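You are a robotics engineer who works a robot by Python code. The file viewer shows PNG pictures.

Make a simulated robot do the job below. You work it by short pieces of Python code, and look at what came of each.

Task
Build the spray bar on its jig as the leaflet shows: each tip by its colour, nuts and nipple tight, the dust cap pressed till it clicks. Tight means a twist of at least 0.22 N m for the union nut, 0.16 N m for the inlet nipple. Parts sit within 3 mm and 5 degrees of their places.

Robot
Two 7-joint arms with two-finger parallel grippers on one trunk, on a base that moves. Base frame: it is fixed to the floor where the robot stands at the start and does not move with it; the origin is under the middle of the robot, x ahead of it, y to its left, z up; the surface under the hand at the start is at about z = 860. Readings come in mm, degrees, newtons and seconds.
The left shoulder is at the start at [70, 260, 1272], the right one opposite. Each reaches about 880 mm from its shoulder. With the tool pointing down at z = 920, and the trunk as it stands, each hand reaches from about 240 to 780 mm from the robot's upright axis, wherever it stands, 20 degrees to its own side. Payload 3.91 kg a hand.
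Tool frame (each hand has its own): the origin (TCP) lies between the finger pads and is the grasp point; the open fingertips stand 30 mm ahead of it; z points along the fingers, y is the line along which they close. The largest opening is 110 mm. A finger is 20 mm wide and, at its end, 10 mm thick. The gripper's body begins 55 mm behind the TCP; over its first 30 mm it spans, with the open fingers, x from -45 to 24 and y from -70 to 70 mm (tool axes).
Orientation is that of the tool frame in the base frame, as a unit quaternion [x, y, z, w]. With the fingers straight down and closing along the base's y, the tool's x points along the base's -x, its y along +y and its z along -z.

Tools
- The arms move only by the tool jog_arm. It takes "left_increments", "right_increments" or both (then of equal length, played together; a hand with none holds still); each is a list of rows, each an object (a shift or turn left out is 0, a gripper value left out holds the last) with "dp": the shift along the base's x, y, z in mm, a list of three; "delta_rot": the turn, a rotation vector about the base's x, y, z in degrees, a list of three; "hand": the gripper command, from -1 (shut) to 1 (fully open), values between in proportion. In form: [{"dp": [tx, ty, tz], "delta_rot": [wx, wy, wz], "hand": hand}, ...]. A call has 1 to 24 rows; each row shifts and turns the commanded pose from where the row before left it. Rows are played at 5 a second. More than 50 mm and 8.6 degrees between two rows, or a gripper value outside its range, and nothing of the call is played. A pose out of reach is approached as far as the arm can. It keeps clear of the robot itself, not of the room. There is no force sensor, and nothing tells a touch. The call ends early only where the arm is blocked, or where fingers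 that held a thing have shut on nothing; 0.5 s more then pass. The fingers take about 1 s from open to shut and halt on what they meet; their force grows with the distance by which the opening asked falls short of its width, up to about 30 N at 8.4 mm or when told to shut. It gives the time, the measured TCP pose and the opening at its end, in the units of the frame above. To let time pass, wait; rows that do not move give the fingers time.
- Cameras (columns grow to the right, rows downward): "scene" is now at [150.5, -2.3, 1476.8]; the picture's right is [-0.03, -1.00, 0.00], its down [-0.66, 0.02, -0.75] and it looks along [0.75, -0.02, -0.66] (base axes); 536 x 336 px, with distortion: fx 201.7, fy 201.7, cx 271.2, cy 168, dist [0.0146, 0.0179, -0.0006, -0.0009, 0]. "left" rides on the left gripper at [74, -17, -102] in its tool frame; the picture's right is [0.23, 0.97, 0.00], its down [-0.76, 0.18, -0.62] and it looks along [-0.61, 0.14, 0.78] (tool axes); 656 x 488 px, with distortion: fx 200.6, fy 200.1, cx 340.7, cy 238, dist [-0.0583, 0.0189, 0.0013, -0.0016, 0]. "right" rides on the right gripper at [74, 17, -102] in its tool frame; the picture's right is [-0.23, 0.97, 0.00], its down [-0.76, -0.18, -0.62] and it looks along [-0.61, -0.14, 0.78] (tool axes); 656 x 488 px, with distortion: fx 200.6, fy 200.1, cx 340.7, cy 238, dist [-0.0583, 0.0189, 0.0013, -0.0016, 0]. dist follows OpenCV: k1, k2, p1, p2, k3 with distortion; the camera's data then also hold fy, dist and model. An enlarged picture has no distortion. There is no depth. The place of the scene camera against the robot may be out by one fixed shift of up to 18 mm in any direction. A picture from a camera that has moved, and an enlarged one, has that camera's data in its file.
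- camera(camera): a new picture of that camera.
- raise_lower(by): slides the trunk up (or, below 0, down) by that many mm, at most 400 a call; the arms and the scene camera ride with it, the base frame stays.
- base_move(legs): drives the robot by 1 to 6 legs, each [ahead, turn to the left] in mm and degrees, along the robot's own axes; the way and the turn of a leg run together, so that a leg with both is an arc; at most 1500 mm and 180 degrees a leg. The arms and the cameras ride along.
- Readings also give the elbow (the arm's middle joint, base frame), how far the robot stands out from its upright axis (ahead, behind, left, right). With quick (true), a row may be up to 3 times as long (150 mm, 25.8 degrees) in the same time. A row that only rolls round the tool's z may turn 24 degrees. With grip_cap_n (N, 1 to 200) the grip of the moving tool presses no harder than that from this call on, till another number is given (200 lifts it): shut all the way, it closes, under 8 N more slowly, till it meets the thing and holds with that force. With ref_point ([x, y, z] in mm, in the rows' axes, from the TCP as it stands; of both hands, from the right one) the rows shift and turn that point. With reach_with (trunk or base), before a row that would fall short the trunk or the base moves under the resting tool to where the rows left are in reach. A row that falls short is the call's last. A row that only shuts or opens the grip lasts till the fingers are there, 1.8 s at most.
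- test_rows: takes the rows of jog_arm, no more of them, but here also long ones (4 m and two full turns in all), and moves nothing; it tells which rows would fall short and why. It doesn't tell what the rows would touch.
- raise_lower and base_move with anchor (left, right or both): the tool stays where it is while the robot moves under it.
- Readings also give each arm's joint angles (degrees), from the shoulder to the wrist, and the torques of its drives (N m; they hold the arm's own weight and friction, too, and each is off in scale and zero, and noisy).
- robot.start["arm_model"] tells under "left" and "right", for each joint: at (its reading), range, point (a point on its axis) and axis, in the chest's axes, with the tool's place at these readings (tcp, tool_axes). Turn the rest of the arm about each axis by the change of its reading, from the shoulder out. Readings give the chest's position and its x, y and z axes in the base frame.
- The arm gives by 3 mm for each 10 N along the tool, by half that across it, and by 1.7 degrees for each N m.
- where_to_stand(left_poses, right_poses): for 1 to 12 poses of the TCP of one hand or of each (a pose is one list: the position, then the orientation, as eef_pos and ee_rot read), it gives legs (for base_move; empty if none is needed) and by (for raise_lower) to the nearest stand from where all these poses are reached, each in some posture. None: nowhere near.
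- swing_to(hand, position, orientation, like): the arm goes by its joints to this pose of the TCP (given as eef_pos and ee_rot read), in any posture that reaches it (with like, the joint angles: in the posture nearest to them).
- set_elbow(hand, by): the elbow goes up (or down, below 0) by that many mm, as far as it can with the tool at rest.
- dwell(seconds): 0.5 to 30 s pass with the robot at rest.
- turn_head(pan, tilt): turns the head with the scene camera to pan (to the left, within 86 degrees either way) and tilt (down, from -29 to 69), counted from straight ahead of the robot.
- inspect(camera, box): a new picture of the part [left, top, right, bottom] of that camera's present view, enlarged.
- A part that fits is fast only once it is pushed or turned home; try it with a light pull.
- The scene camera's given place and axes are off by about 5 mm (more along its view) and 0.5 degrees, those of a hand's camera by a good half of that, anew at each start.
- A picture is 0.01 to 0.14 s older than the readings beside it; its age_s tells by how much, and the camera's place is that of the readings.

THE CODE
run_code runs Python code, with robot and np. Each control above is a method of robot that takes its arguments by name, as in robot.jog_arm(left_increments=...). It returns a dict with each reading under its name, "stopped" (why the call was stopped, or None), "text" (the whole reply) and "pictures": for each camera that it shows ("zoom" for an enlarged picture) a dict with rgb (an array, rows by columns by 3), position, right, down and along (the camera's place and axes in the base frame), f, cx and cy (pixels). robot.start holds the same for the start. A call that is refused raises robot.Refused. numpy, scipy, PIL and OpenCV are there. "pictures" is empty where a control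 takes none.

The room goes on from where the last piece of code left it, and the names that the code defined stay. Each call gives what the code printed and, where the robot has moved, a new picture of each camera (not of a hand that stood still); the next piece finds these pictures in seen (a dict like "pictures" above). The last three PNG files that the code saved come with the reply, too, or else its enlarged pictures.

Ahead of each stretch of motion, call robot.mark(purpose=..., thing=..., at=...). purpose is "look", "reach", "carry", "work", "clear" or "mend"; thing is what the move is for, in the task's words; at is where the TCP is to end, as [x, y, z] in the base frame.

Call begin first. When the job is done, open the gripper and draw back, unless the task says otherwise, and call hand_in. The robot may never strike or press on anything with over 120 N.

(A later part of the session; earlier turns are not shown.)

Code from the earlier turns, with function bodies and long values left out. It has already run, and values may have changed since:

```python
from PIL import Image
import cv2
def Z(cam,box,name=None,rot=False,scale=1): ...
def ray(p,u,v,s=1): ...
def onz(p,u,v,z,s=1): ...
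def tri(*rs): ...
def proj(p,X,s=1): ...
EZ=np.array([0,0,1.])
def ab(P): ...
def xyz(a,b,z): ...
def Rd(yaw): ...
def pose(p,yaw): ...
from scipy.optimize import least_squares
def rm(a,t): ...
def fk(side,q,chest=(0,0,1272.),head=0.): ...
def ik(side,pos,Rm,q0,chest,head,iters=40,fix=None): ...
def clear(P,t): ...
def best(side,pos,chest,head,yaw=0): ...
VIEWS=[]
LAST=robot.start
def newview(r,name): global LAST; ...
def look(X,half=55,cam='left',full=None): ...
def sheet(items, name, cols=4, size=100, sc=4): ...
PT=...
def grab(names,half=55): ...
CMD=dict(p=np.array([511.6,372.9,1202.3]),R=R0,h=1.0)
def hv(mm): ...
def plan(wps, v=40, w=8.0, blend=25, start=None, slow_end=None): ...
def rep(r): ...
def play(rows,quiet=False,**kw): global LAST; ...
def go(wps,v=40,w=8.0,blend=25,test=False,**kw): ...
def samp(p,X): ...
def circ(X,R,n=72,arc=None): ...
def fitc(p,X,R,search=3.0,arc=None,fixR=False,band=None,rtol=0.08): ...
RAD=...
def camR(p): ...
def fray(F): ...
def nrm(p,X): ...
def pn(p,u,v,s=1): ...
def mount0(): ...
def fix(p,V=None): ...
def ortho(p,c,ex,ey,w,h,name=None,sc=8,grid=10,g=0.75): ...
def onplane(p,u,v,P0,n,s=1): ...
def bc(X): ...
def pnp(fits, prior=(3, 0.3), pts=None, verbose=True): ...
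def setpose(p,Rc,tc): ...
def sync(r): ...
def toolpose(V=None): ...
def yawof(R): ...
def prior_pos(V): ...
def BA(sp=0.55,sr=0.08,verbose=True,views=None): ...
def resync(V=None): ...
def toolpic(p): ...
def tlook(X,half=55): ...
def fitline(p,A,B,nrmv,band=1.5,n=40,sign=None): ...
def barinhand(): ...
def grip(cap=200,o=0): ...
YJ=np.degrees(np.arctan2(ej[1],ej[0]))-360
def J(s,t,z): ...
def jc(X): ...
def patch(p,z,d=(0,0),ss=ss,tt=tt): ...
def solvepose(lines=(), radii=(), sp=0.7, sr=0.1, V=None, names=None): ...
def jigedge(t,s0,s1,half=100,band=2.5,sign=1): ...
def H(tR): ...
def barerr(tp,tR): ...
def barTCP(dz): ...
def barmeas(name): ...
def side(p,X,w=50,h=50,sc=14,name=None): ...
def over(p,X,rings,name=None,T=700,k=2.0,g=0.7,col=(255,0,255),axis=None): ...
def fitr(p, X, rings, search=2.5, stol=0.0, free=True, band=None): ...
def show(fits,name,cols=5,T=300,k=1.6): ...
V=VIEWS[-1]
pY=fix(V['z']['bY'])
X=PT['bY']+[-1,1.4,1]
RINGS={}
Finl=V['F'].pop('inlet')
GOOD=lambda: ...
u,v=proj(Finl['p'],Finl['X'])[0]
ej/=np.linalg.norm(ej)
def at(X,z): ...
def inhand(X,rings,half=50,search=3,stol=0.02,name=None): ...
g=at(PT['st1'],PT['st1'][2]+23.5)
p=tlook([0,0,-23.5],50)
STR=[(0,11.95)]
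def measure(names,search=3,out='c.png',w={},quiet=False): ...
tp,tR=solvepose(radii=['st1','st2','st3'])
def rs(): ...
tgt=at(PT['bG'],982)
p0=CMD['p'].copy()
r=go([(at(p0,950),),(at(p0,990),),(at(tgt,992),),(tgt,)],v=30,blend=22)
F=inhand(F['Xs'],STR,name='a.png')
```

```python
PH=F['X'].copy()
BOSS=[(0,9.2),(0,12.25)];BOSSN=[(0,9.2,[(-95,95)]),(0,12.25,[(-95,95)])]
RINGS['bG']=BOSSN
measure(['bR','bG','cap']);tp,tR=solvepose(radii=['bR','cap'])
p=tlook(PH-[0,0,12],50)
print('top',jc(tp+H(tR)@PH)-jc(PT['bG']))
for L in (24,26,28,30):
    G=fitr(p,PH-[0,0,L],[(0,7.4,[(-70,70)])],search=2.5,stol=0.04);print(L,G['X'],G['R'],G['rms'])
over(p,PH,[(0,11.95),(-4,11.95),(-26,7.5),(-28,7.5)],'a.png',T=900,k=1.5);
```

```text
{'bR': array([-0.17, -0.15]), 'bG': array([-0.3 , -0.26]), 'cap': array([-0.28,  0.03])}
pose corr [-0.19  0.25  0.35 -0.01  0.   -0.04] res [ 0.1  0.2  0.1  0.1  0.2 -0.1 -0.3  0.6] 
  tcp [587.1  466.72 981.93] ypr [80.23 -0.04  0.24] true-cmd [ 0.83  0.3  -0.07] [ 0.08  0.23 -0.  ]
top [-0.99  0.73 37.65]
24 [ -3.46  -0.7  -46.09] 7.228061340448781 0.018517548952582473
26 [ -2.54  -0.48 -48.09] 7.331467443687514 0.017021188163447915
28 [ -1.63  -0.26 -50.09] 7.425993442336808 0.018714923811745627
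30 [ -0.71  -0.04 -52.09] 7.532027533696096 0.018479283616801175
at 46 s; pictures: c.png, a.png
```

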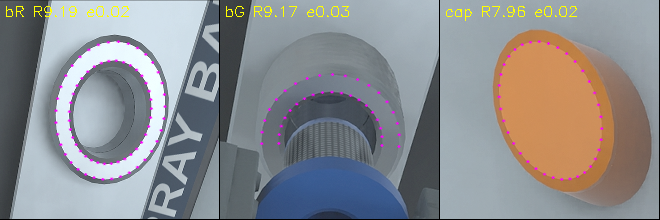

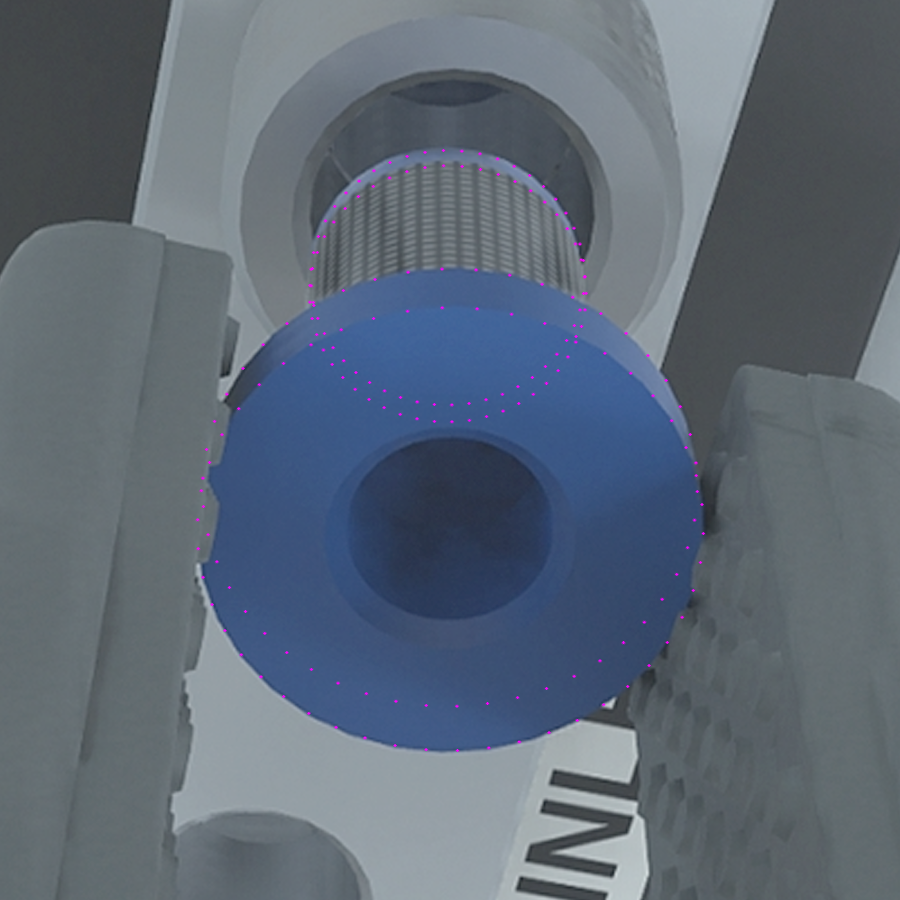

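```python
rs()
def tcpfor(X,PHv,R=None): return np.array(X)-H(R or toolpose()[1])@PHv
t1=tcpfor(PT['bG']+[0,0,33],PH);t2=tcpfor(PT['bG']+[0,0,9],PH)
r=go([(t1,),(t2,)],v=5,blend=0)
newview(r,'st1in');measure(['bR','cap'],out=None);tp,tR=solvepose(radii=['bR','cap']);F=inhand(PH,STR,name='a.png')
print('top',jc(tp+H(tR)@F['X'])-jc(PT['bG']))
```

```text
t 47.8 stop None pos [585.  468.2 953.2] err [-1.55  0.38 -0.08] rerr [0.09 0.07 0.11] open 23.2
   q [52.7, 104.1, -113.3, 104.6, -30.2, -4.2, -159.3] tq [-2.15, 9.81, 3.17, -0.75, -0.08, 0.26, -0.01] elb [480.9, 515.1, 1423.1] chest [113.0, 0.2, 1394.6]
{'bR': array([0.02, 0.26]), 'cap': array([0.69, 0.29])}
pose corr [ 0.12 -0.44 -0.23 -0.05 -0.02 -0.06] res [ 0.1  0.3  0.3 -0.1 -0.3  0.4] 
  tcp [585.58 467.27 954.03] ypr [80.3  -0.01  0.09] true-cmd [-0.96 -0.56  0.75] [0.02 0.09 0.07]
hand frame [ -1.45  -0.06 -22.09] by size [ -1.73  -0.13 -21.6 ] rms 0.049
top [-0.72 -0.79  9.75]
at 48 s; pictures: scene, left, a.png
```

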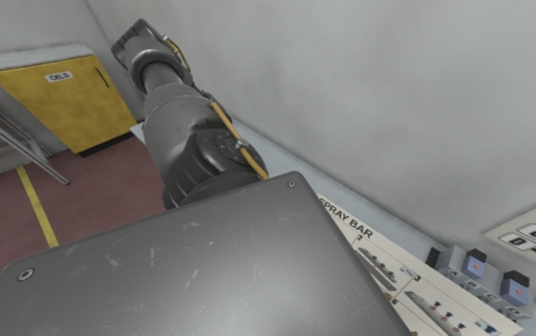

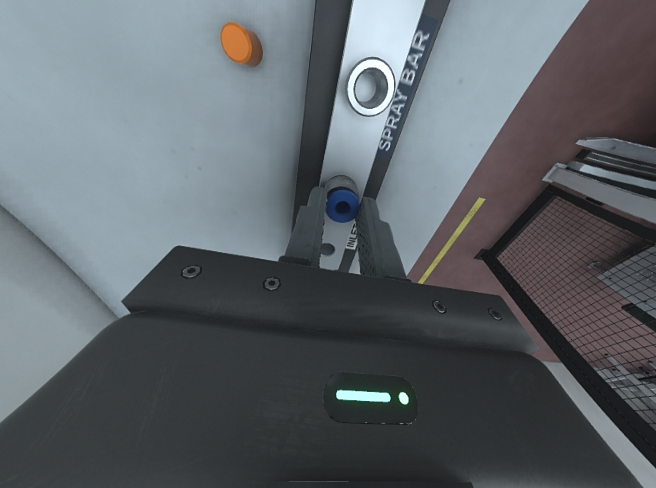

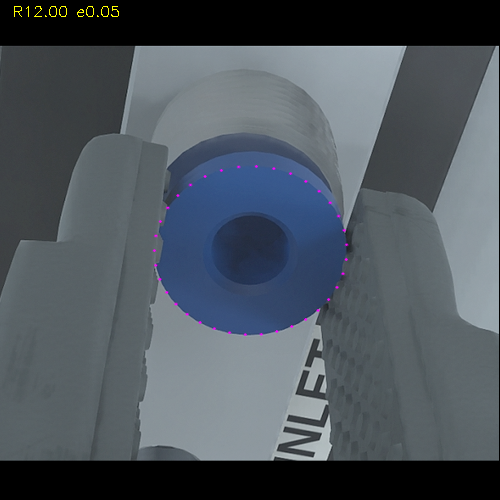

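```python
robot.mark(purpose='clear',thing='blue strainer',at=list(at(PT['bG'],985)))
r=play([dict(hand=hv(40))])
newview(r,'st1rel');measure(['bR','cap'],out=None);tp,tR=solvepose(radii=['bR','cap'])
def onbar(n,dz,rings,name='a.png',search=3,stol=0.04):
    V=VIEWS[-1];X=PT[n]+[0,0,dz];p=fix(look(X,50,full=fix(V['full'])));F=fitr(p,X,rings,search=search,stol=stol)
    print(n,'at dz',jc(F['X'])-jc(PT[n]),'by size',jc(F['Xs'])-jc(PT[n]),round(F['rms'],3))
    if name: show({n:F},name,T=500,k=2.6)
    return F
F=onbar('bG',4,STR)
```

```text
t 48.6 stop None pos [584.7 466.1 952.6] err [-1.85 -1.72 -0.68] rerr [ 0.18  0.15 -0.05] open 39.9
   q [52.7, 104.1, -113.4, 104.7, -30.1, -4.2, -159.2] tq [-0.85, 10.69, 4.18, -1.52, -0.04, -0.07, 0.05] elb [480.9, 515.1, 1423.1] chest [112.8, 0.0, 1394.6]
{'bR': array([0.07, 0.94]), 'cap': array([0.08, 1.03])}
pose corr [-0.01 -0.19  0.49 -0.03 -0.02 -0.02] res [ 0.2  0.2 -0.  -0.2 -0.1  0.4] 
  tcp [584.81 466.72 953.67] ypr [80.25 -0.06  0.11] true-cmd [-1.74 -1.11  0.39] [0.07 0.1  0.02]
bG at dz [-0.14  0.12  4.  ] by size [-0.07  0.1   3.87] 0.023
at 49 s; pictures: scene, left, a.png
```

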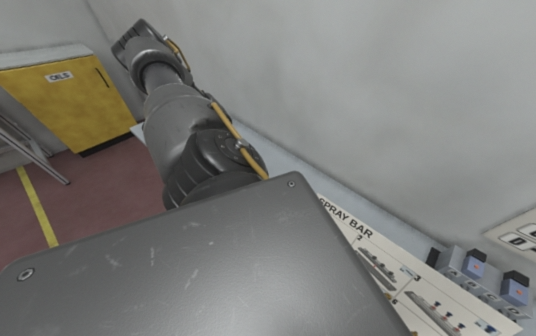

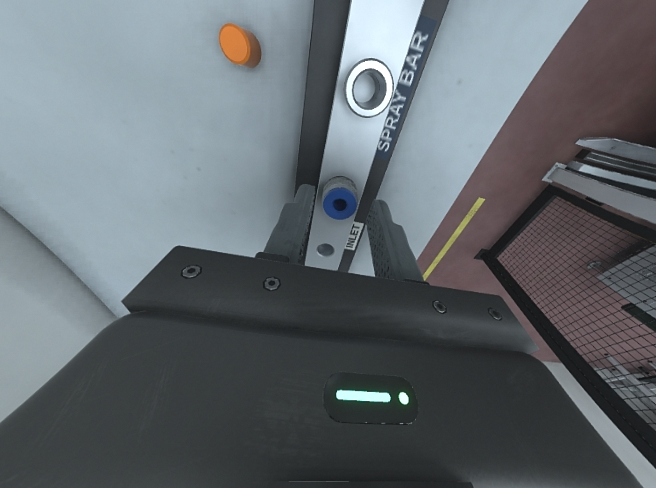

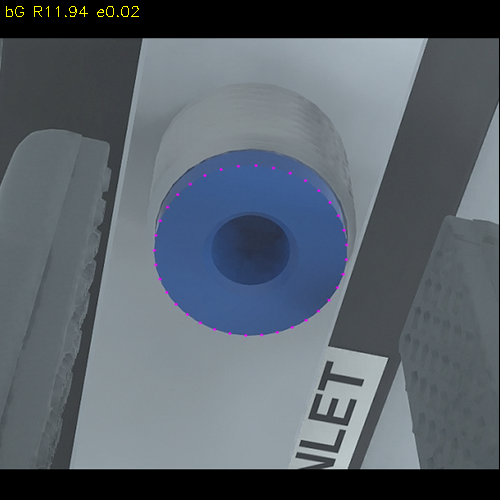

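```python
PT['sG']=F['X'].copy();RINGS['sG']=STR;RAD['sG']=11.95
rs()
def pick_rack(n,depth,rings,thing,lm,cap=12,opn=40,lift=985,top=975):
    g=at(PT[n],PT[n][2]+depth)
    robot.mark(purpose='reach',thing=thing,at=list(g))
    p0=CMD['p'].copy();wp=[(at(p0,lift),None,opn)]
    if ab(g)[1]<310: wp.append((xyz(652,335,lift),YJ))
    wp+=[(at(g,top),YJ),(g+[0,0,14],),(g,)]
    r=go(wp,v=34,blend=22)
    newview(r,n+'g');measure([n]+lm);tp,tR=solvepose(radii=[n]+lm)
    X=H(tR).T@(PT[n]-tp);print('part in hand',X)
    assert np.abs(X[:2]).max()<3 and abs(X[2]+depth)<2
    grip(cap);return inhand(X,rings)
def carry_to(n,z,thing,zend,cruise=1000):
    tgt=at(PT[n],z)-H(CMD['R'])@(PH*[1,1,0])
    robot.mark(purpose='carry',thing=thing,at=list(at(tgt,zend)))
    p0=CMD['p'].copy();wp=[(p0+[0,0,35],),(at(p0,cruise-15),)]
    if ab(p0)[1]<310: wp.append((xyz(652,335,cruise),))
    wp+=[(at(tgt,cruise+5),),(tgt,)]
    return go(wp,v=34,blend=20)
F=pick_rack('st2',24,STR,'blue strainer',['st3'],lift=975,top=965);PH=F['X'].copy()
r=carry_to('bR',980,'blue strainer',953)
newview(r,'st2h');F=inhand(PH,STR,name='a.png');PH=F['X'].copy()
RINGS['bR']=BOSSN
measure(['bY','bR','cap']);tp,tR=solvepose(radii=['bY','cap'])
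def strbottom(n):
    p=tlook(PH-[0,0,12],50);G=fitr(p,PH-[0,0,28],[(0,7.43,[(-70,70)])],search=1.5,free=False);tp,tR=toolpose()
    print('top',jc(tp+H(tR)@PH)-jc(PT[n]),'bottom',jc(tp+H(tR)@G['X'])-jc(PT[n]),G['rms']);return G['X']
PB=strbottom('bR')
```

```text
t 52.1 stop None pos [685.2 146.  915.7] err [ 2.1  -0.22 -0.18] rerr [ 0.18  0.15 -0.05] open 39.9
   q [59.7, 63.5, -93.7, 102.1, -61.8, -18.9, -121.1] tq [17.72, 7.21, 6.43, 0.55, 0.04, -0.15, 0.03] elb [639.9, 349.1, 1291.2] chest [113.1, 0.2, 1393.8]
{'st2': array([-0.83,  0.47]), 'st3': array([-0.94,  0.22])}
pose corr [ 0.04  0.06 -0.64  0.01 -0.01  0.02] res [ 0.2  0.5  0.2 -0.2 -0.5  0.5] 
  tcp [684.37 146.18 915.54] ypr [80.29 -0.1   0.15] true-cmd [ 1.27 -0.04 -0.34] [0.13 0.13 0.06]
part in hand [ -0.22   1.2  -23.66]
t 53.6 stop None pos [684.1 146.8 916.3] err [1.   0.58 0.42] rerr [ 0.1   0.24 -0.05] open 23.3
   q [59.8, 63.6, -93.7, 102.0, -61.9, -18.6, -121.2] tq [18.93, 7.01, 6.37, 0.01, 0.03, -0.13, -0.09] elb [642.4, 347.0, 1292.9] chest [113.0, 0.5, 1393.8]
hand frame [ -1.12  -0.09 -23.66] by size [ -0.78  -0.   -24.28] rms 0.056
t 57.0 stop None pos [574.7 399.9 979.7] err [ 0.23  1.18 -0.3 ] rerr [ 0.1   0.24 -0.05] open 23.3
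   q [57.5, 104.9, -107.8, 117.7, -41.7, -13.0, -149.9] tq [0.4, 9.48, 5.01, -0.22, -0.08, -0.15, 0.03] elb [474.6, 518.7, 1423.8] chest [112.8, 0.1, 1393.3]
hand frame [ -1.11  -0.09 -23.66] by size [ -0.67   0.01 -24.45] rms 0.065
{'bY': array([-0.47, -0.06]), 'bR': array([-0.45, -0.34]), 'cap': array([-0.53, -0.21])}
pose corr [ 1.02 -0.1   0.32  0.01  0.01  0.02] res [-0.3 -0.6  0.2 -0.1  0.9  0.3 -0.2  0.4] 
  tcp [576.14 399.79 980.14] ypr [80.25  0.01  0.23] true-cmd [1.67 1.08 0.14] [0.03 0.23 0.02]
top [ 1.35  1.37 34.29] bottom [0.8  0.8  6.29] 0.02009759725389239
at 57 s; pictures: scene, left, a.png, c.png
```

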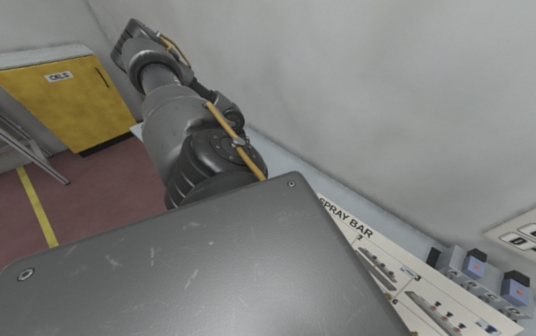

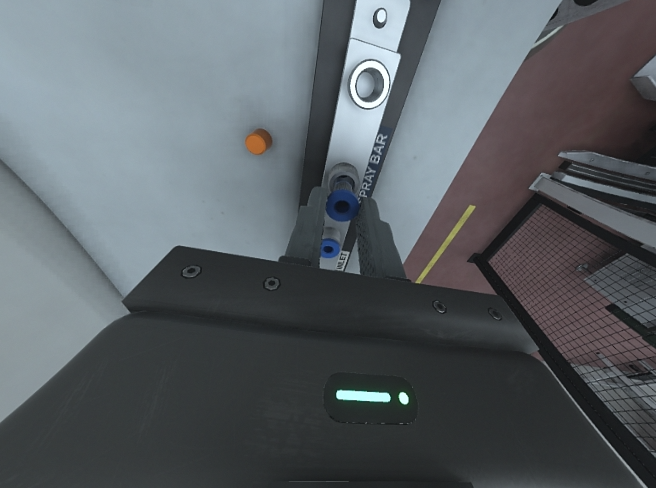

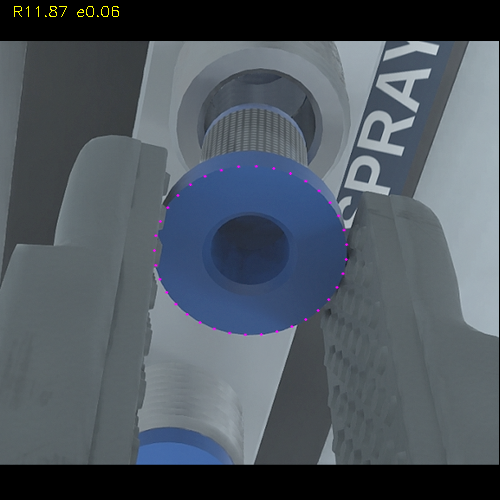

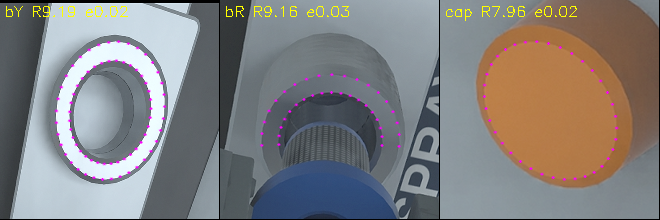

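```python
def remeasure(name,names,radii,out=None):
    newview(LAST,name);measure(names,out=out,quiet=True);return solvepose(radii=radii)
r=go([(CMD['p']+[-0.3,-0.2,-4],)],v=4)
tp,tR=remeasure('st2h2',['bY','bR','cap'],['bY','cap']);PB=strbottom('bR')
```

```text
t 57.9 stop None pos [574.9 398.6 975.2] err [ 0.73  0.08 -0.8 ] rerr [ 0.1   0.24 -0.05] open 23.3
   q [57.3, 104.3, -108.6, 117.3, -40.6, -13.2, -150.0] tq [-0.09, 8.6, 5.05, -0.45, 0.0, 0.06, -0.05] elb [480.6, 517.5, 1417.3] chest [112.7, 0.1, 1393.3]
pose corr [ 0.69  0.28 -0.35  0.02  0.02  0.01] res [-0.4 -0.4  0.4  0.   0.8  0.3 -0.2  0.6] 
  tcp [575.23 399.39 975.63] ypr [80.27 -0.02  0.26] true-cmd [ 1.06  0.88 -0.37] [0.07 0.25 0.04]
top [ 0.82  0.53 29.78] bottom [ 0.28 -0.06  1.79] 0.022286941558179164
at 58 s; pictures: scene, left, 254_zoom.png, 255_zoom.png, 256_zoom.png
```

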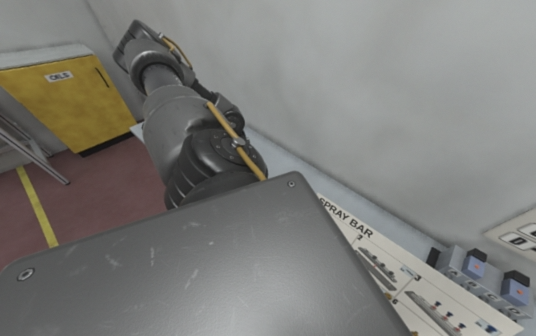

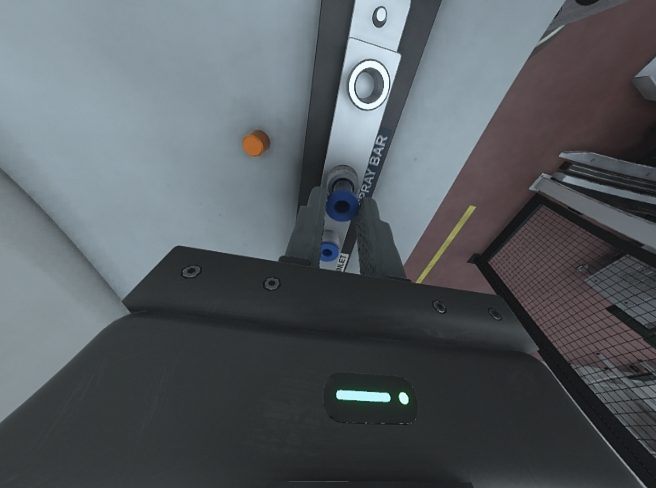

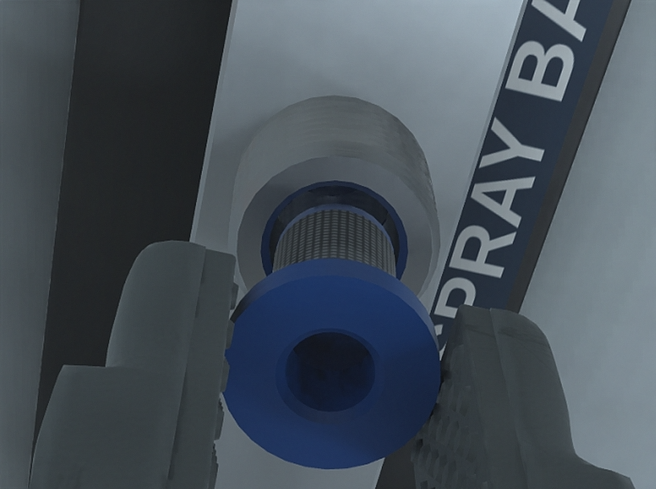

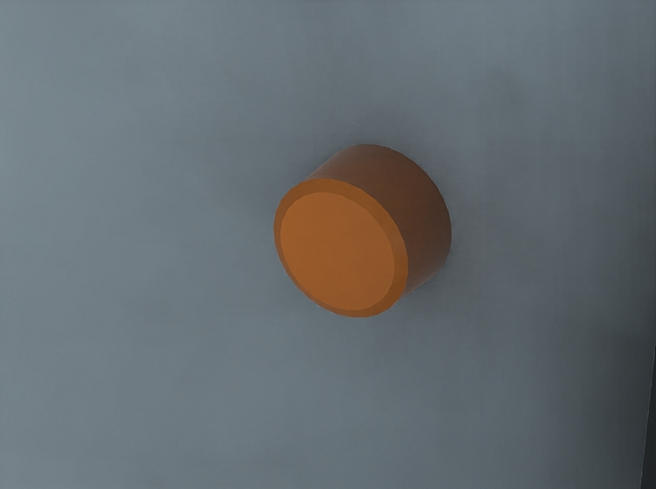

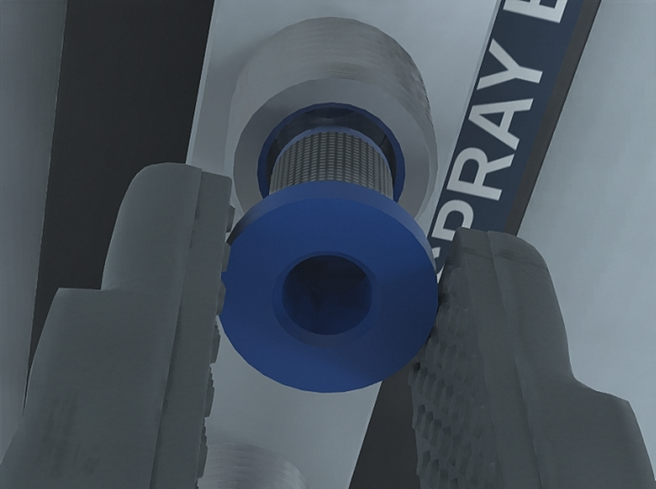

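```python
r=go([(CMD['p']+[0,0,-21.8],)],v=7)
tp,tR=remeasure('st2in',['bY','cap'],['bY','cap'])
assert tp[2]-CMD['p'][2]<1.5
robot.mark(purpose='clear',thing='blue strainer',at=list(at(PT['bR'],975)))
r=play([dict(hand=hv(40))])
tp,tR=remeasure('st2rel',['bY','cap'],['bY','cap'])
F=onbar('bR',4,STR);PT['sR']=F['X'].copy();RINGS['sR']=STR;RAD['sR']=11.95
```

```text
t 59.3 stop None pos [575.3 399.3 953.3] err [ 1.13  0.78 -0.9 ] rerr [ 0.03  0.32 -0.05] open 23.3
   q [55.9, 101.3, -111.9, 114.7, -35.8, -13.8, -150.5] tq [0.56, 9.73, 3.99, -0.4, 0.11, -0.35, -0.11] elb [493.9, 512.6, 1406.6] chest [112.6, -0.0, 1393.3]
pose corr [-0.07 -0.03  0.16  0.03 -0.02  0.04] res [ 0.  -0.2  0.3 -0.1  0.2 -0.1] 
  tcp [575.37 399.04 953.56] ypr [80.29  0.03  0.32] true-cmd [ 1.19  0.52 -0.64] [0.03 0.32 0.06]
t 60.0 stop None pos [575.7 399.6 953. ] err [ 1.53  1.08 -1.2 ] rerr [ 0.03  0.32 -0.05] open 40.4
   q [55.9, 101.3, -111.9, 114.6, -35.8, -13.8, -150.5] tq [0.93, 9.43, 4.2, -0.11, -0.04, -0.12, -0.04] elb [494.6, 508.1, 1405.9] chest [112.9, 0.1, 1393.3]
pose corr [-0.13  0.02  0.2   0.02 -0.01  0.03] res [ 0.1 -0.1  0.2 -0.   0.2 -0. ] 
  tcp [575.71 399.37 953.25] ypr [80.29  0.04  0.33] true-cmd [ 1.54  0.86 -0.95] [0.02 0.33 0.06]
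bR at dz [ 0.65 -0.25  4.  ] by size [ 0.63 -0.25  4.03] 0.026
at 60 s; pictures: scene, left, a.png
```

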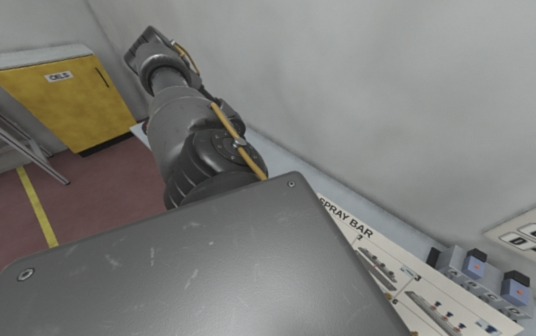

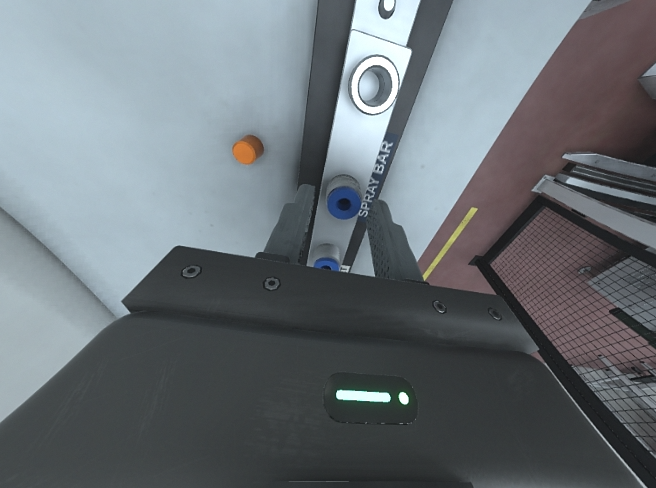

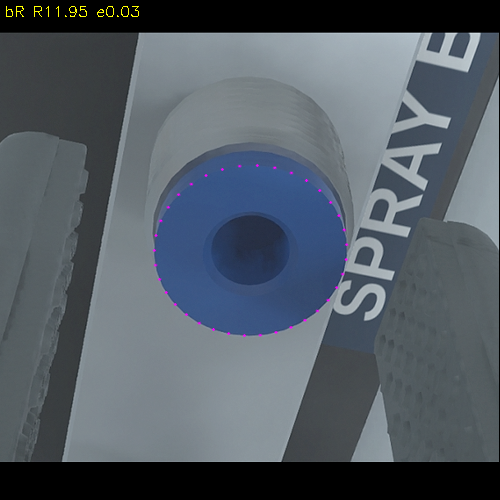

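```python
CMD['p']=CMD['p']+[1.4,0.9,-0.3]
RAD['red']=RAD['white']=RAD['yel']=RAD['green']=4.49
F=pick_rack('st3',24,STR,'blue strainer',['red','white'],lift=975,top=965);PH=F['X'].copy()
r=carry_to('bY',979,'blue strainer',953)
newview(r,'st3h');F=inhand(PH,STR,name='a.png');PH=F['X'].copy()
RINGS['bY']=BOSSN
measure(['bY','sR','cap','pinS','sFR','sBR']);tp,tR=solvepose(radii=['sR','cap'])
PB=strbottom('bY')
```

```text
t 63.3 stop None pos [677.2 106.2 915. ] err [ 1.14  1.35 -0.88] rerr [ 0.12  0.4  -0.05] open 40.4
   q [64.6, 58.1, -99.1, 102.6, -62.3, -19.0, -114.5] tq [20.17, 5.73, 6.44, 0.63, 0.06, -0.14, -0.09] elb [656.2, 310.7, 1290.3] chest [112.7, -0.3, 1393.5]
{'st3': array([0.06, 0.4 ]), 'red': array([0.09, 0.05]), 'white': array([-0.27, -0.13])}
pose corr [-0.38 -0.01  0.11 -0.01  0.01  0.09] res [-0.2 -0.3  0.1  1.5  1.1  0.4 -1.1 -0.6  0.2] 
  tcp [676.23 106.1  916.07] ypr [80.3   0.04  0.43] true-cmd [0.17 1.25 0.19] [0.04 0.43 0.07]
part in hand [ -1.25  -0.22 -24.19]
t 64.8 stop None pos [677.  105.9 914.8] err [ 0.94  1.05 -1.08] rerr [ 0.16 -0.01 -0.05] open 23.5
   q [64.5, 57.9, -99.1, 102.8, -62.4, -19.4, -114.2] tq [20.52, 5.91, 6.49, 0.06, -0.01, -0.06, -0.04] elb [657.2, 311.6, 1288.1] chest [112.7, -0.1, 1393.5]
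hand frame [ -1.22  -0.03 -24.19] by size [ -1.31  -0.05 -24.03] rms 0.038
t 68.2 stop None pos [561.9 330.3 976.1] err [-0.8  0.4 -2.9] rerr [ 0.16 -0.01 -0.05] open 23.5
   q [62.6, 98.1, -109.9, 126.6, -47.6, -22.6, -136.4] tq [3.08, 8.08, 4.75, 1.12, 0.0, -0.12, -0.03] elb [509.6, 504.0, 1395.4] chest [113.0, -0.9, 1393.6]
hand frame [ -1.25  -0.01 -24.19] by size [ -1.62  -0.1  -23.52] rms 0.05
{'bY': array([-0.36,  0.05]), 'sR': array([-0.47,  0.11]), 'cap': array([-0.28,  0.25]), 'pinS': array([-0.22,  0.1 ]), 'sFR': array([-0.22, -0.01]), 'sBR': array([-0.07,  0.05])}
pose corr [ 0.56 -0.39  0.43  0.01  0.05 -0.04] res [-0.7  0.3 -0.5  0.3 -0.2  0.2  0.3  1.3  0.1 -0.8 -0.2 -0.3  1.   0.2] 
  tcp [562.77 329.53 977.05] ypr [80.27 -0.15  0.1 ] true-cmd [ 0.07 -0.37 -1.95] [0.16 0.07 0.04]
top [-0.32  0.07 30.67] bottom [-0.39  0.29  2.67] 0.01848584569041263
at 68 s; pictures: scene, left, a.png, c.png
```

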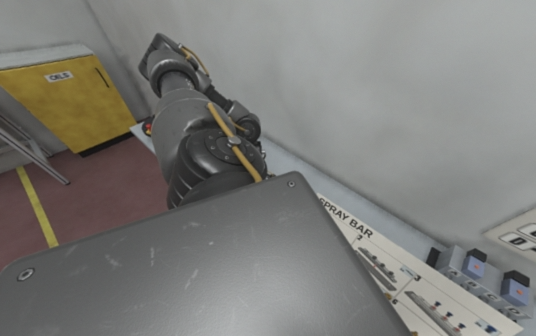

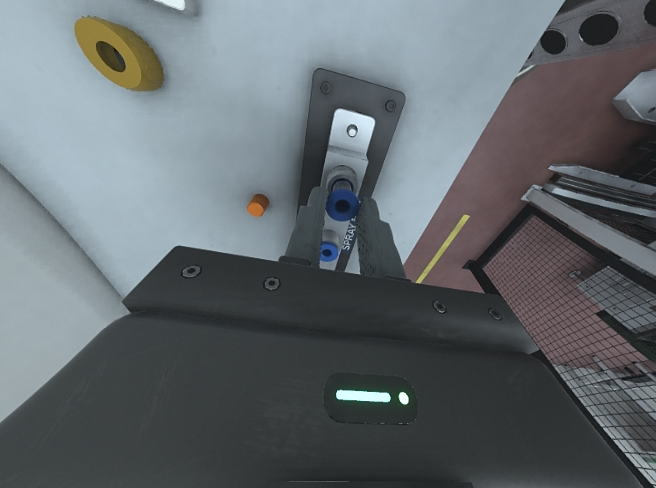

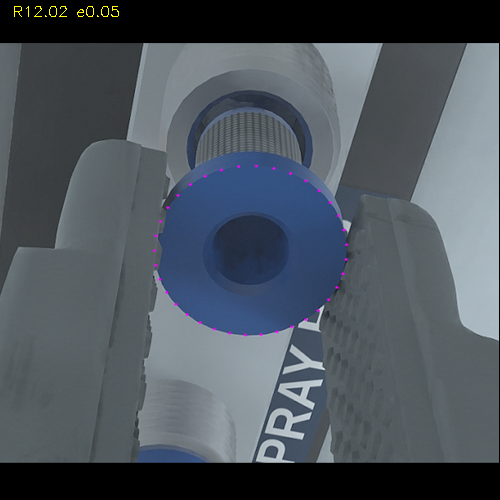

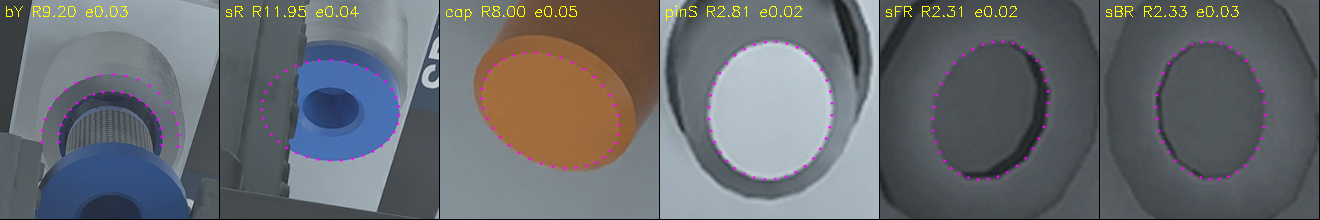

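```python
r=go([(CMD['p']+[0,0,-22.5],)],v=7)
tp,tR=remeasure('st3in',['cap','pinS','sFR','sBR'],['cap'])
assert tp[2]-CMD['p'][2]<0.5
robot.mark(purpose='clear',thing='blue strainer',at=list(at(PT['bY'],975)))
r=play([dict(hand=hv(40))])
tp,tR=remeasure('st3rel',['cap','pinS','sFR','sBR'],['cap'])
F=onbar('bY',4,STR);PT['sY']=F['X'].copy();RINGS['sY']=STR;RAD['sY']=11.95
EDGE=np.linspace(xyz(553,192,1135),xyz(553,-222,1135),60)
def chest(): return np.array(LAST['chest position']),LAST['robot x, y, heading'][2]
for n in ('green','nip'):
    for o in best('left',at(PT[n],914),*chest(),yaw=YJ): print(n,o)
t,R,P,A=fk('left',LAST['left_joint angles'],*chest());print(t,tp)
```

```text
t 69.7 stop None pos [561.5 329.3 954.5] err [-1.2 -0.6 -2. ] rerr [ 0.16 -0.01 -0.05] open 23.5
   q [60.4, 95.5, -112.7, 123.8, -42.1, -23.6, -138.2] tq [3.03, 7.95, 3.87, 0.82, 0.02, -0.02, -0.11] elb [520.5, 495.5, 1383.1] chest [113.1, -0.9, 1393.6]
pose corr [ 0.46  0.14  0.39  0.07 -0.04  0.05] res [-0.   0.6  0.7 -0.7 -0.7  0.2  0.1  0.4  0.1] 
  tcp [561.91 330.   955.52] ypr [80.27 -0.24 -0.06] true-cmd [-0.79  0.1  -0.98] [ 0.23 -0.1   0.04]
t 70.2 stop None pos [561.8 330.3 954.7] err [-0.9  0.4 -1.8] rerr [ 0.16 -0.01 -0.05] open 40.2
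   q [60.4, 95.4, -112.7, 123.8, -42.0, -23.7, -138.1] tq [2.95, 7.88, 4.29, 0.6, 0.01, -0.08, -0.06] elb [523.9, 493.6, 1387.7] chest [113.1, -1.0, 1393.6]
pose corr [-0.26 -1.01 -0.44  0.01 -0.03  0.02] res [-0.2  0.4  0.4 -0.1 -0.7 -0.4 -0.2  0.8  0.3] 
  tcp [561.44 329.61 955.48] ypr [80.3  -0.18  0.06] true-cmd [-1.26 -0.29 -1.02] [0.19 0.03 0.07]
bY at dz [ 0.72 -0.11  4.  ] by size [ 0.64 -0.09  4.15] 0.024
green (100, 3, array([ 58.,  34., -80.,  90., -81., -26., 256.]), array([ 655.,  170., 1221.]))
green (100, 12, array([ 66.,  34., -95.,  92., -72., -21., 260.]), array([ 671.,  160., 1256.]))
green (101, 22, array([  74.,   33., -110.,   94.,  -62.,  -15.,  264.]), array([ 682.,  143., 1292.]))
green (101, 22, array([  82.,   29., -125.,   95.,  -52.,  -11.,  270.]), array([ 687.,  118., 1327.]))
green (99, 7, array([  89.,   23., -140.,   97.,  -40.,   -6.,  275.]), array([ 685.,   84., 1362.]))
nip (100, 2, array([ 59.,  28., -80.,  85., -82., -27., 257.]), array([ 651.,  130., 1217.]))
nip (100, 11, array([ 67.,  28., -95.,  87., -73., -20., 262.]), array([ 666.,  121., 1253.]))
nip (100, 21, array([  75.,   27., -110.,   89.,  -63.,  -14.,  267.]), array([ 675.,  103., 1290.]))
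nip (99, 22, array([  82.,   23., -125.,   91.,  -52.,   -8.,  272.]), array([ 678.,   79., 1327.]))
nip (97, 7, array([  89.,   17., -140.,   93.,  -40.,   -3.,  279.]), array([ 673.,   45., 1362.]))
[561.76 329.01 955.28] [561.44 329.61 955.48]
at 70 s; pictures: scene, left, a.png
```

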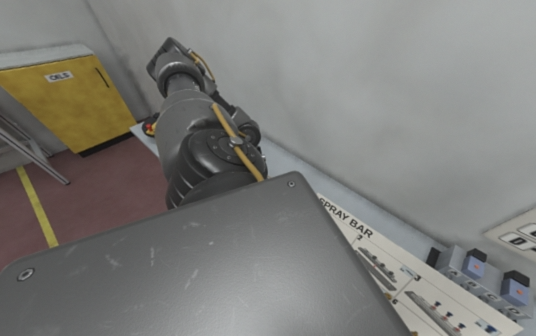

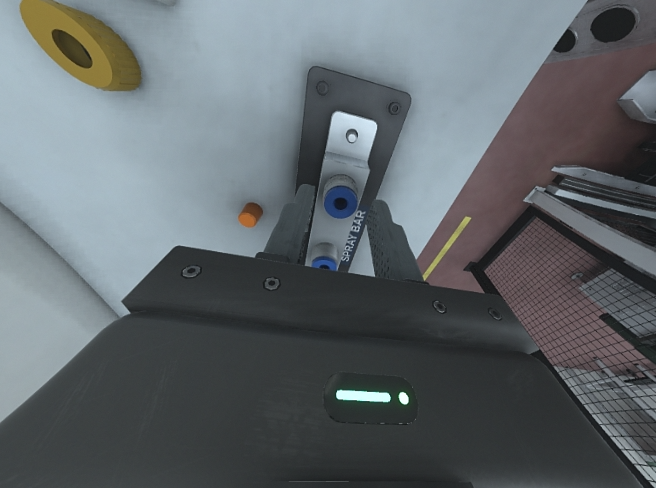

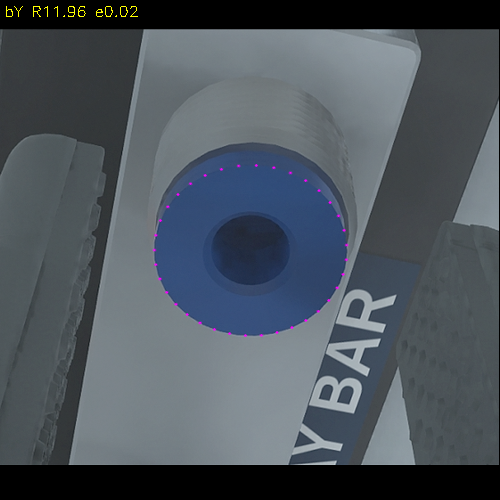

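```python
TIP=[(0,4.49)]
RAD['nip']=3.6
def reach_rack(n,depth,thing,opn=32,lift=985,top=965,yaw=None):
    yaw=YJ if yaw is None else yaw
    g=at(PT[n],PT[n][2]+depth)
    robot.mark(purpose='reach',thing=thing,at=list(g))
    p0=CMD['p'].copy();wp=[(at(p0,lift),)]
    if ab(g)[1]<310: wp.append((xyz(655,335,lift),yaw,opn))
    wp+=[(at(g,top),yaw,opn),(g+[0,0,14],),(g,)]
    r=go(wp,v=38,blend=22);newview(r,n+'g')
reach_rack('green',15,'green tip',lift=978)
measure(['green','nip','yel']);tp,tR=solvepose(radii=['green'],names=['green','yel'])
print('part in hand',H(tR).T@(PT['green']-tp))
V=VIEWS[-1];Image.fromarray(np.hstack([V['z']['green']['rgb'],V['z']['nip']['rgb']])).save('a.png')
```

```text
t 73.9 stop None pos [648.1 -60.6 913.6] err [ 0.51 -0.39 -1.39] rerr [-0.06  0.25 -0.05] open 32.4
   q [70.9, 33.5, -103.9, 93.0, -66.1, -16.9, -97.4] tq [26.77, 3.05, 7.06, 0.47, 0.05, -0.2, -0.01] elb [678.3, 147.9, 1281.1] chest [111.3, -0.4, 1393.5]
{'green': array([-0.97, -1.53]), 'nip': array([-0.47, -2.93]), 'yel': array([-0.91, -1.64])}
pose corr [ 0.57  0.91  0.41  0.06 -0.02  0.01] res [-0.4 -0.1  0.4  0.3  0.3] 
  tcp [648.12 -60.13 914.4 ] ypr [80.27  0.03  0.16] true-cmd [ 0.53  0.08 -0.6 ] [-0.    0.16  0.03]
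part in hand [ -0.16   0.47 -14.41]
at 74 s; pictures: scene, left, c.png, a.png
```

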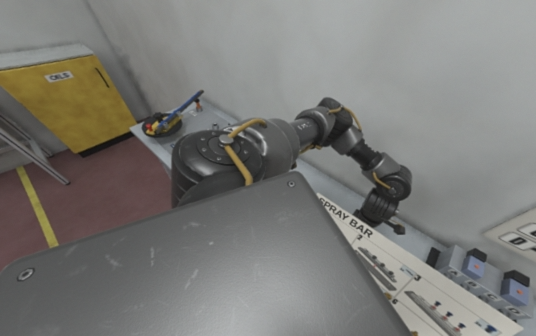

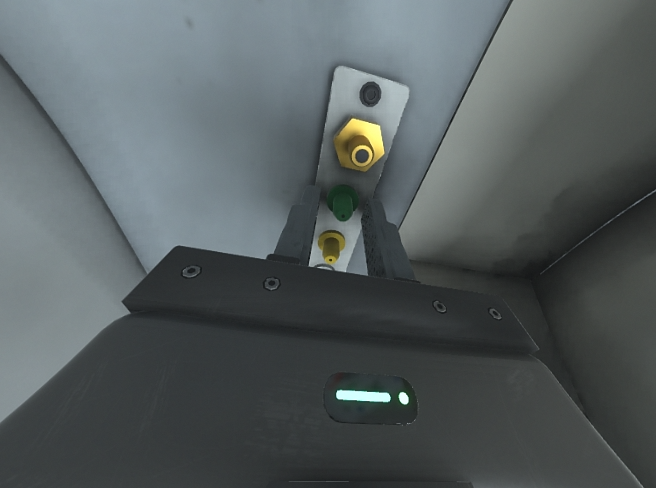

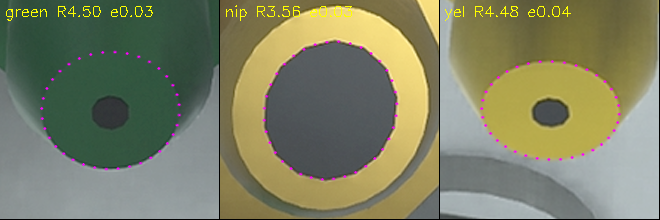

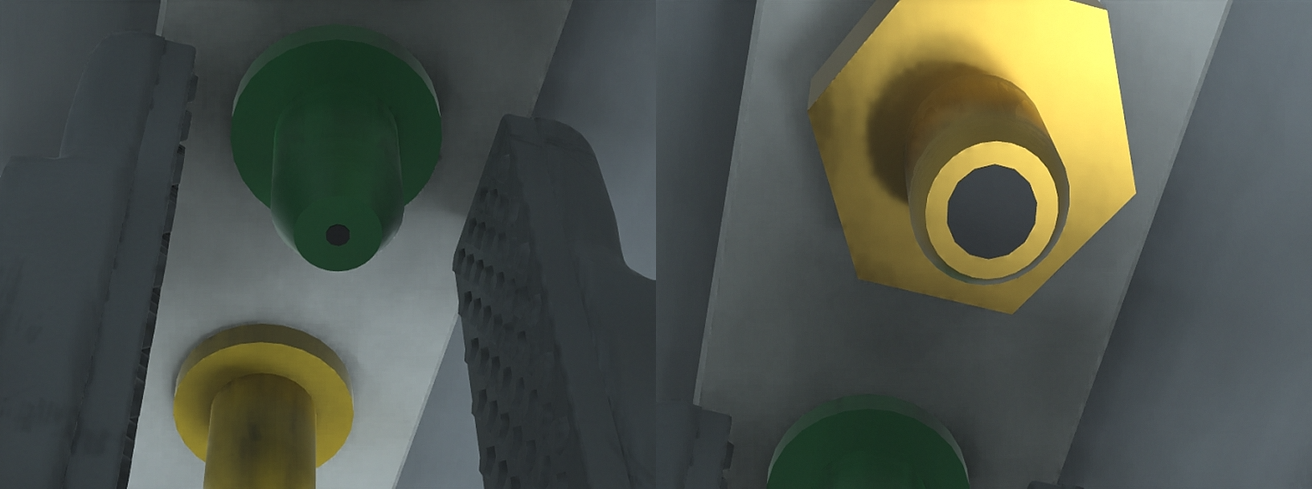

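```python
V=VIEWS[-1];V['z']['niphex']=look(PT['nip']-[0,0,15],50,full=fix(V['full']))
X=H(tR).T@(PT['green']-tp)
TIPF=[(-20,11.95,[(-110,110)]),(-24,11.95,[(-60,60)])]
def tipinhand(X,name=None):
    p=tlook(X-[0,0,14],50);F=fitr(p,X,TIP,search=2,stol=0.01);G=fitr(p,F['X'],TIPF,search=1.5,free=False)
    print('tip top',F['X'],F['Xs'],'by flange',G['X'],G['rms'])
    if name: show({'top':F,'fl':G},name,T=450,k=2.4)
    return G['X']
tipinhand(X)
grip(12);PH=tipinhand(X)
r=carry_to('sG',980,'green tip',964.6)
newview(r,'greenh');PH=tipinhand(PH,'a.png')
STRN=[(0,11.95,[(-80,80)])]
RINGS['sG']=STRN
measure(['sG','sR','cap']);tp,tR=solvepose(radii=['sR','cap'])
def tiperr(n): 
    tp,tR=toolpose();e=tp+H(tR)@(PH-[0,0,24])-PT[n];print('flange bottom - seat',e);return e
e=tiperr('sG')
```

```text
tip top [ -0.16   0.51 -14.41] [ -0.35   0.47 -14.09] by flange [ -0.2    0.45 -14.41] 0.03586449164442351
t 75.9 stop None pos [648.3 -60.6 913.7] err [ 0.71 -0.39 -1.29] rerr [-0.06  0.25 -0.05] open 12.9
   q [70.9, 33.5, -103.8, 93.0, -66.1, -16.8, -97.5] tq [26.64, 2.56, 6.84, -0.02, 0.02, 0.0, -0.08] elb [678.3, 147.9, 1281.1] chest [111.5, -0.1, 1393.5]
tip top [  0.23   0.1  -14.41] [ -0.28  -0.03 -13.59] by flange [  0.07   0.   -14.41] 0.05056134254123474
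t 80.8 stop None pos [585.  467.5 979.3] err [-1.35  1.31 -0.7 ] rerr [ 0.19  0.31 -0.05] open 12.8
   q [76.4, 111.2, -119.7, 106.7, -48.0, -6.4, -163.7] tq [-2.33, 4.71, 5.74, -1.32, 0.08, -0.11, 0.04] elb [430.2, 538.4, 1406.8] chest [113.4, 0.9, 1393.4]
tip top [  0.17   0.07 -14.41] [ -0.28  -0.04 -13.69] by flange [  0.03   0.   -14.41] 0.04255864126268287
{'sG': array([-0.07, -2.28]), 'sR': array([-0.18, -0.2 ]), 'cap': array([-0.52, -0.19])}
pose corr [ 0.12 -0.4   0.72  0.04  0.02  0.  ] res [ 0.4 15.2 -0.8 -1.3  3.   0.4 -0.5  0.5] 
  tcp [585.06 466.77 979.84] ypr [80.27 -0.07  0.42] true-cmd [-1.29  0.58 -0.16] [0.14 0.4  0.04]
flange bottom - seat [-1.57  0.64 15.25]
at 81 s; pictures: scene, left, a.png, c.png
```

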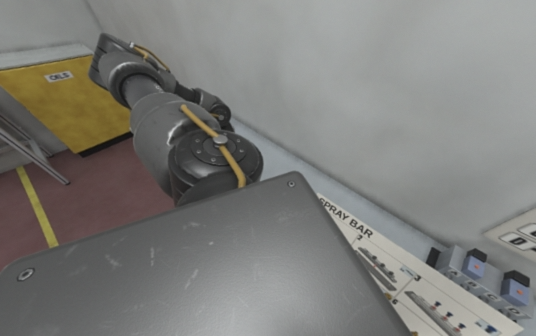

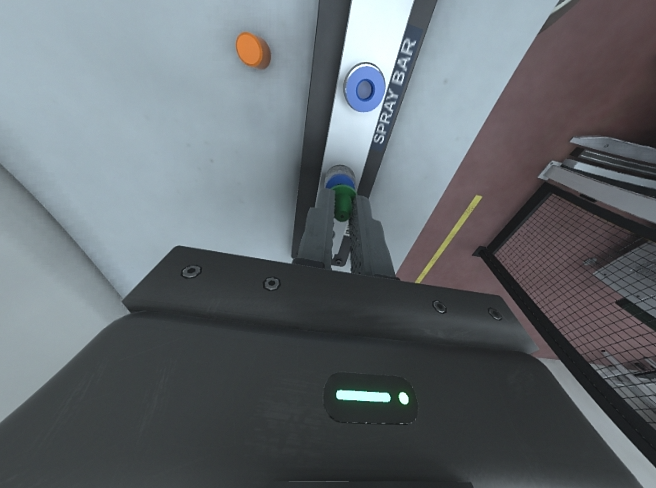

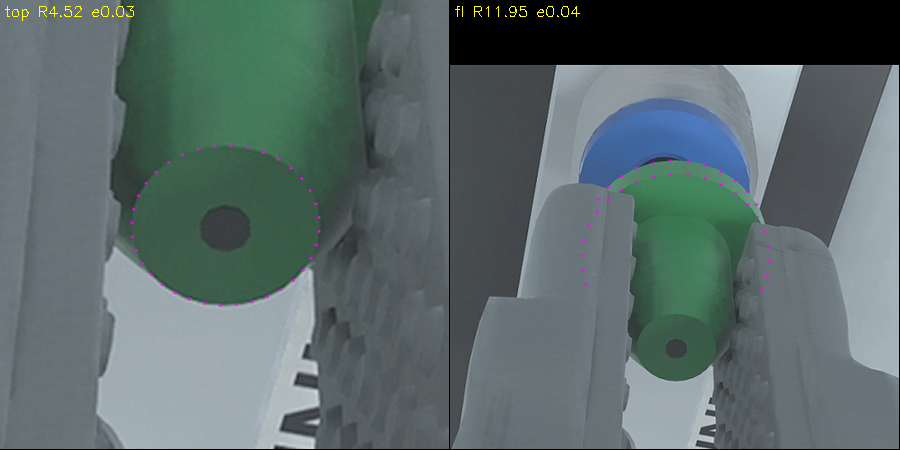

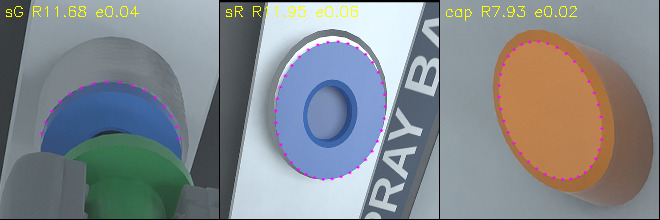

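```python
STRN=[(0,11.95,[(-75,75)]),(-4,11.95,[(-60,60)])]
RINGS['sG']=STRN;VIEWS[-1].pop('Rc');measure(['sG','sR','cap']);solvepose(radii=['sR','cap']);e=tiperr('sG')
r=go([(CMD['p']-[0.75*e[0],0.75*e[1],5],)],v=4)
remeasure('greenh2',['sG','sR','cap'],['sR','cap'],'c.png');e=tiperr('sG')
```

```text
{'sG': array([-0.32, -0.53]), 'sR': array([-0.18, -0.2 ]), 'cap': array([-0.52, -0.19])}
pose corr [ 0.03 -0.36  0.18  0.02 -0.03 -0.01] res [-0.4  0.6  0.5 -0.5  1.4 -0.2  0.1 -0.2] 
  tcp [585.08 466.76 979.26] ypr [80.26 -0.06  0.36] true-cmd [-1.27  0.57 -0.74] [0.12 0.35 0.02]
flange bottom - seat [-1.51  0.61 14.67]
t 81.8 stop None pos [586.1 465.3 974.6] err [-1.38 -0.43 -0.4 ] rerr [ 0.19  0.31 -0.05] open 12.8
   q [76.5, 110.4, -120.8, 106.2, -47.0, -6.5, -163.4] tq [-2.19, 4.42, 5.18, -0.94, 0.01, 0.04, -0.13] elb [434.4, 536.9, 1405.4] chest [113.3, 0.9, 1393.4]
pose corr [-0.06 -0.75 -0.02 -0.02 -0.04  0.01] res [-0.3  0.1  0.6 -0.2  0.5 -0.3  0.2  0.2] 
  tcp [586.73 465.09 974.38] ypr [80.24 -0.11  0.27] true-cmd [-0.75 -0.65 -0.62] [0.15 0.25 0.01]
flange bottom - seat [ 0.21 -1.04  9.79]
at 82 s; pictures: scene, left, c.png
```

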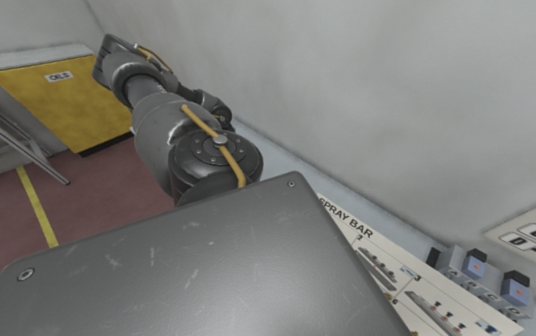

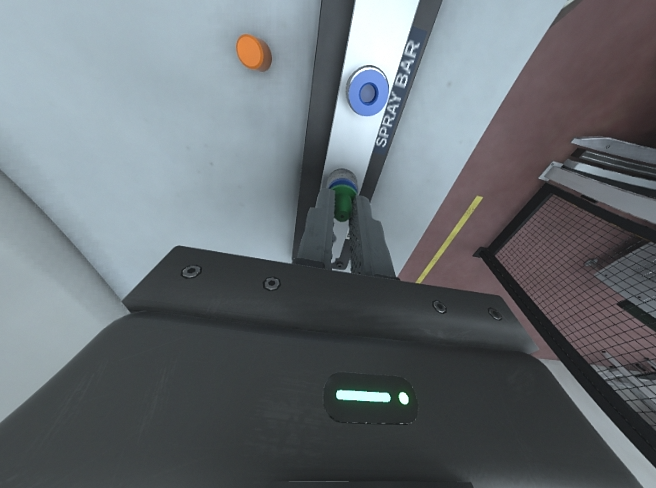

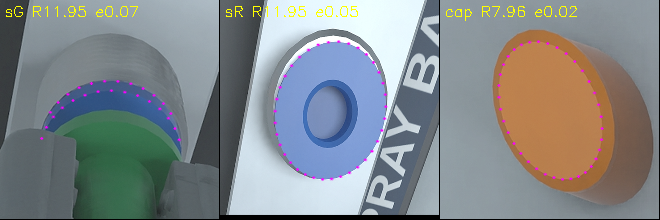

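```python
r=go([(CMD['p']-[0.0,0.5*e[1],4],),(CMD['p']-[0.0,0.5*e[1],11.5],)],v=4,blend=0)
RINGS['sG']=[(-4,11.95,[(-60,60)])]
remeasure('greenin',['sR','cap'],['sR','cap'],'c.png');PH=tipinhand(PH,'a.png');e=tiperr('sG')
```

```text
t 83.0 stop None pos [585.8 465.4 963.2] err [-1.68 -0.85 -0.3 ] rerr [ 0.03  0.32 -0.05] open 12.8
   q [76.6, 109.0, -123.5, 105.0, -44.3, -6.5, -163.5] tq [-2.58, 4.36, 5.01, -1.04, 0.16, -0.01, -0.08] elb [442.4, 534.2, 1400.3] chest [113.0, 0.7, 1393.5]
pose corr [ 0.44 -0.3   0.77 -0.   -0.06  0.04] res [ 0.2 -0.1 -0.1 -0.3  0.2  0.3] 
  tcp [586.37 465.33 963.55] ypr [80.29 -0.01  0.23] true-cmd [-1.11 -0.92  0.05] [0.05 0.23 0.06]
tip top [  0.17   0.07 -14.41] [ -0.25  -0.03 -13.73] by flange [  0.03   0.   -14.41] 0.03744814668663736
flange bottom - seat [-0.14 -0.87 -1.04]
at 83 s; pictures: scene, left, c.png, a.png
```

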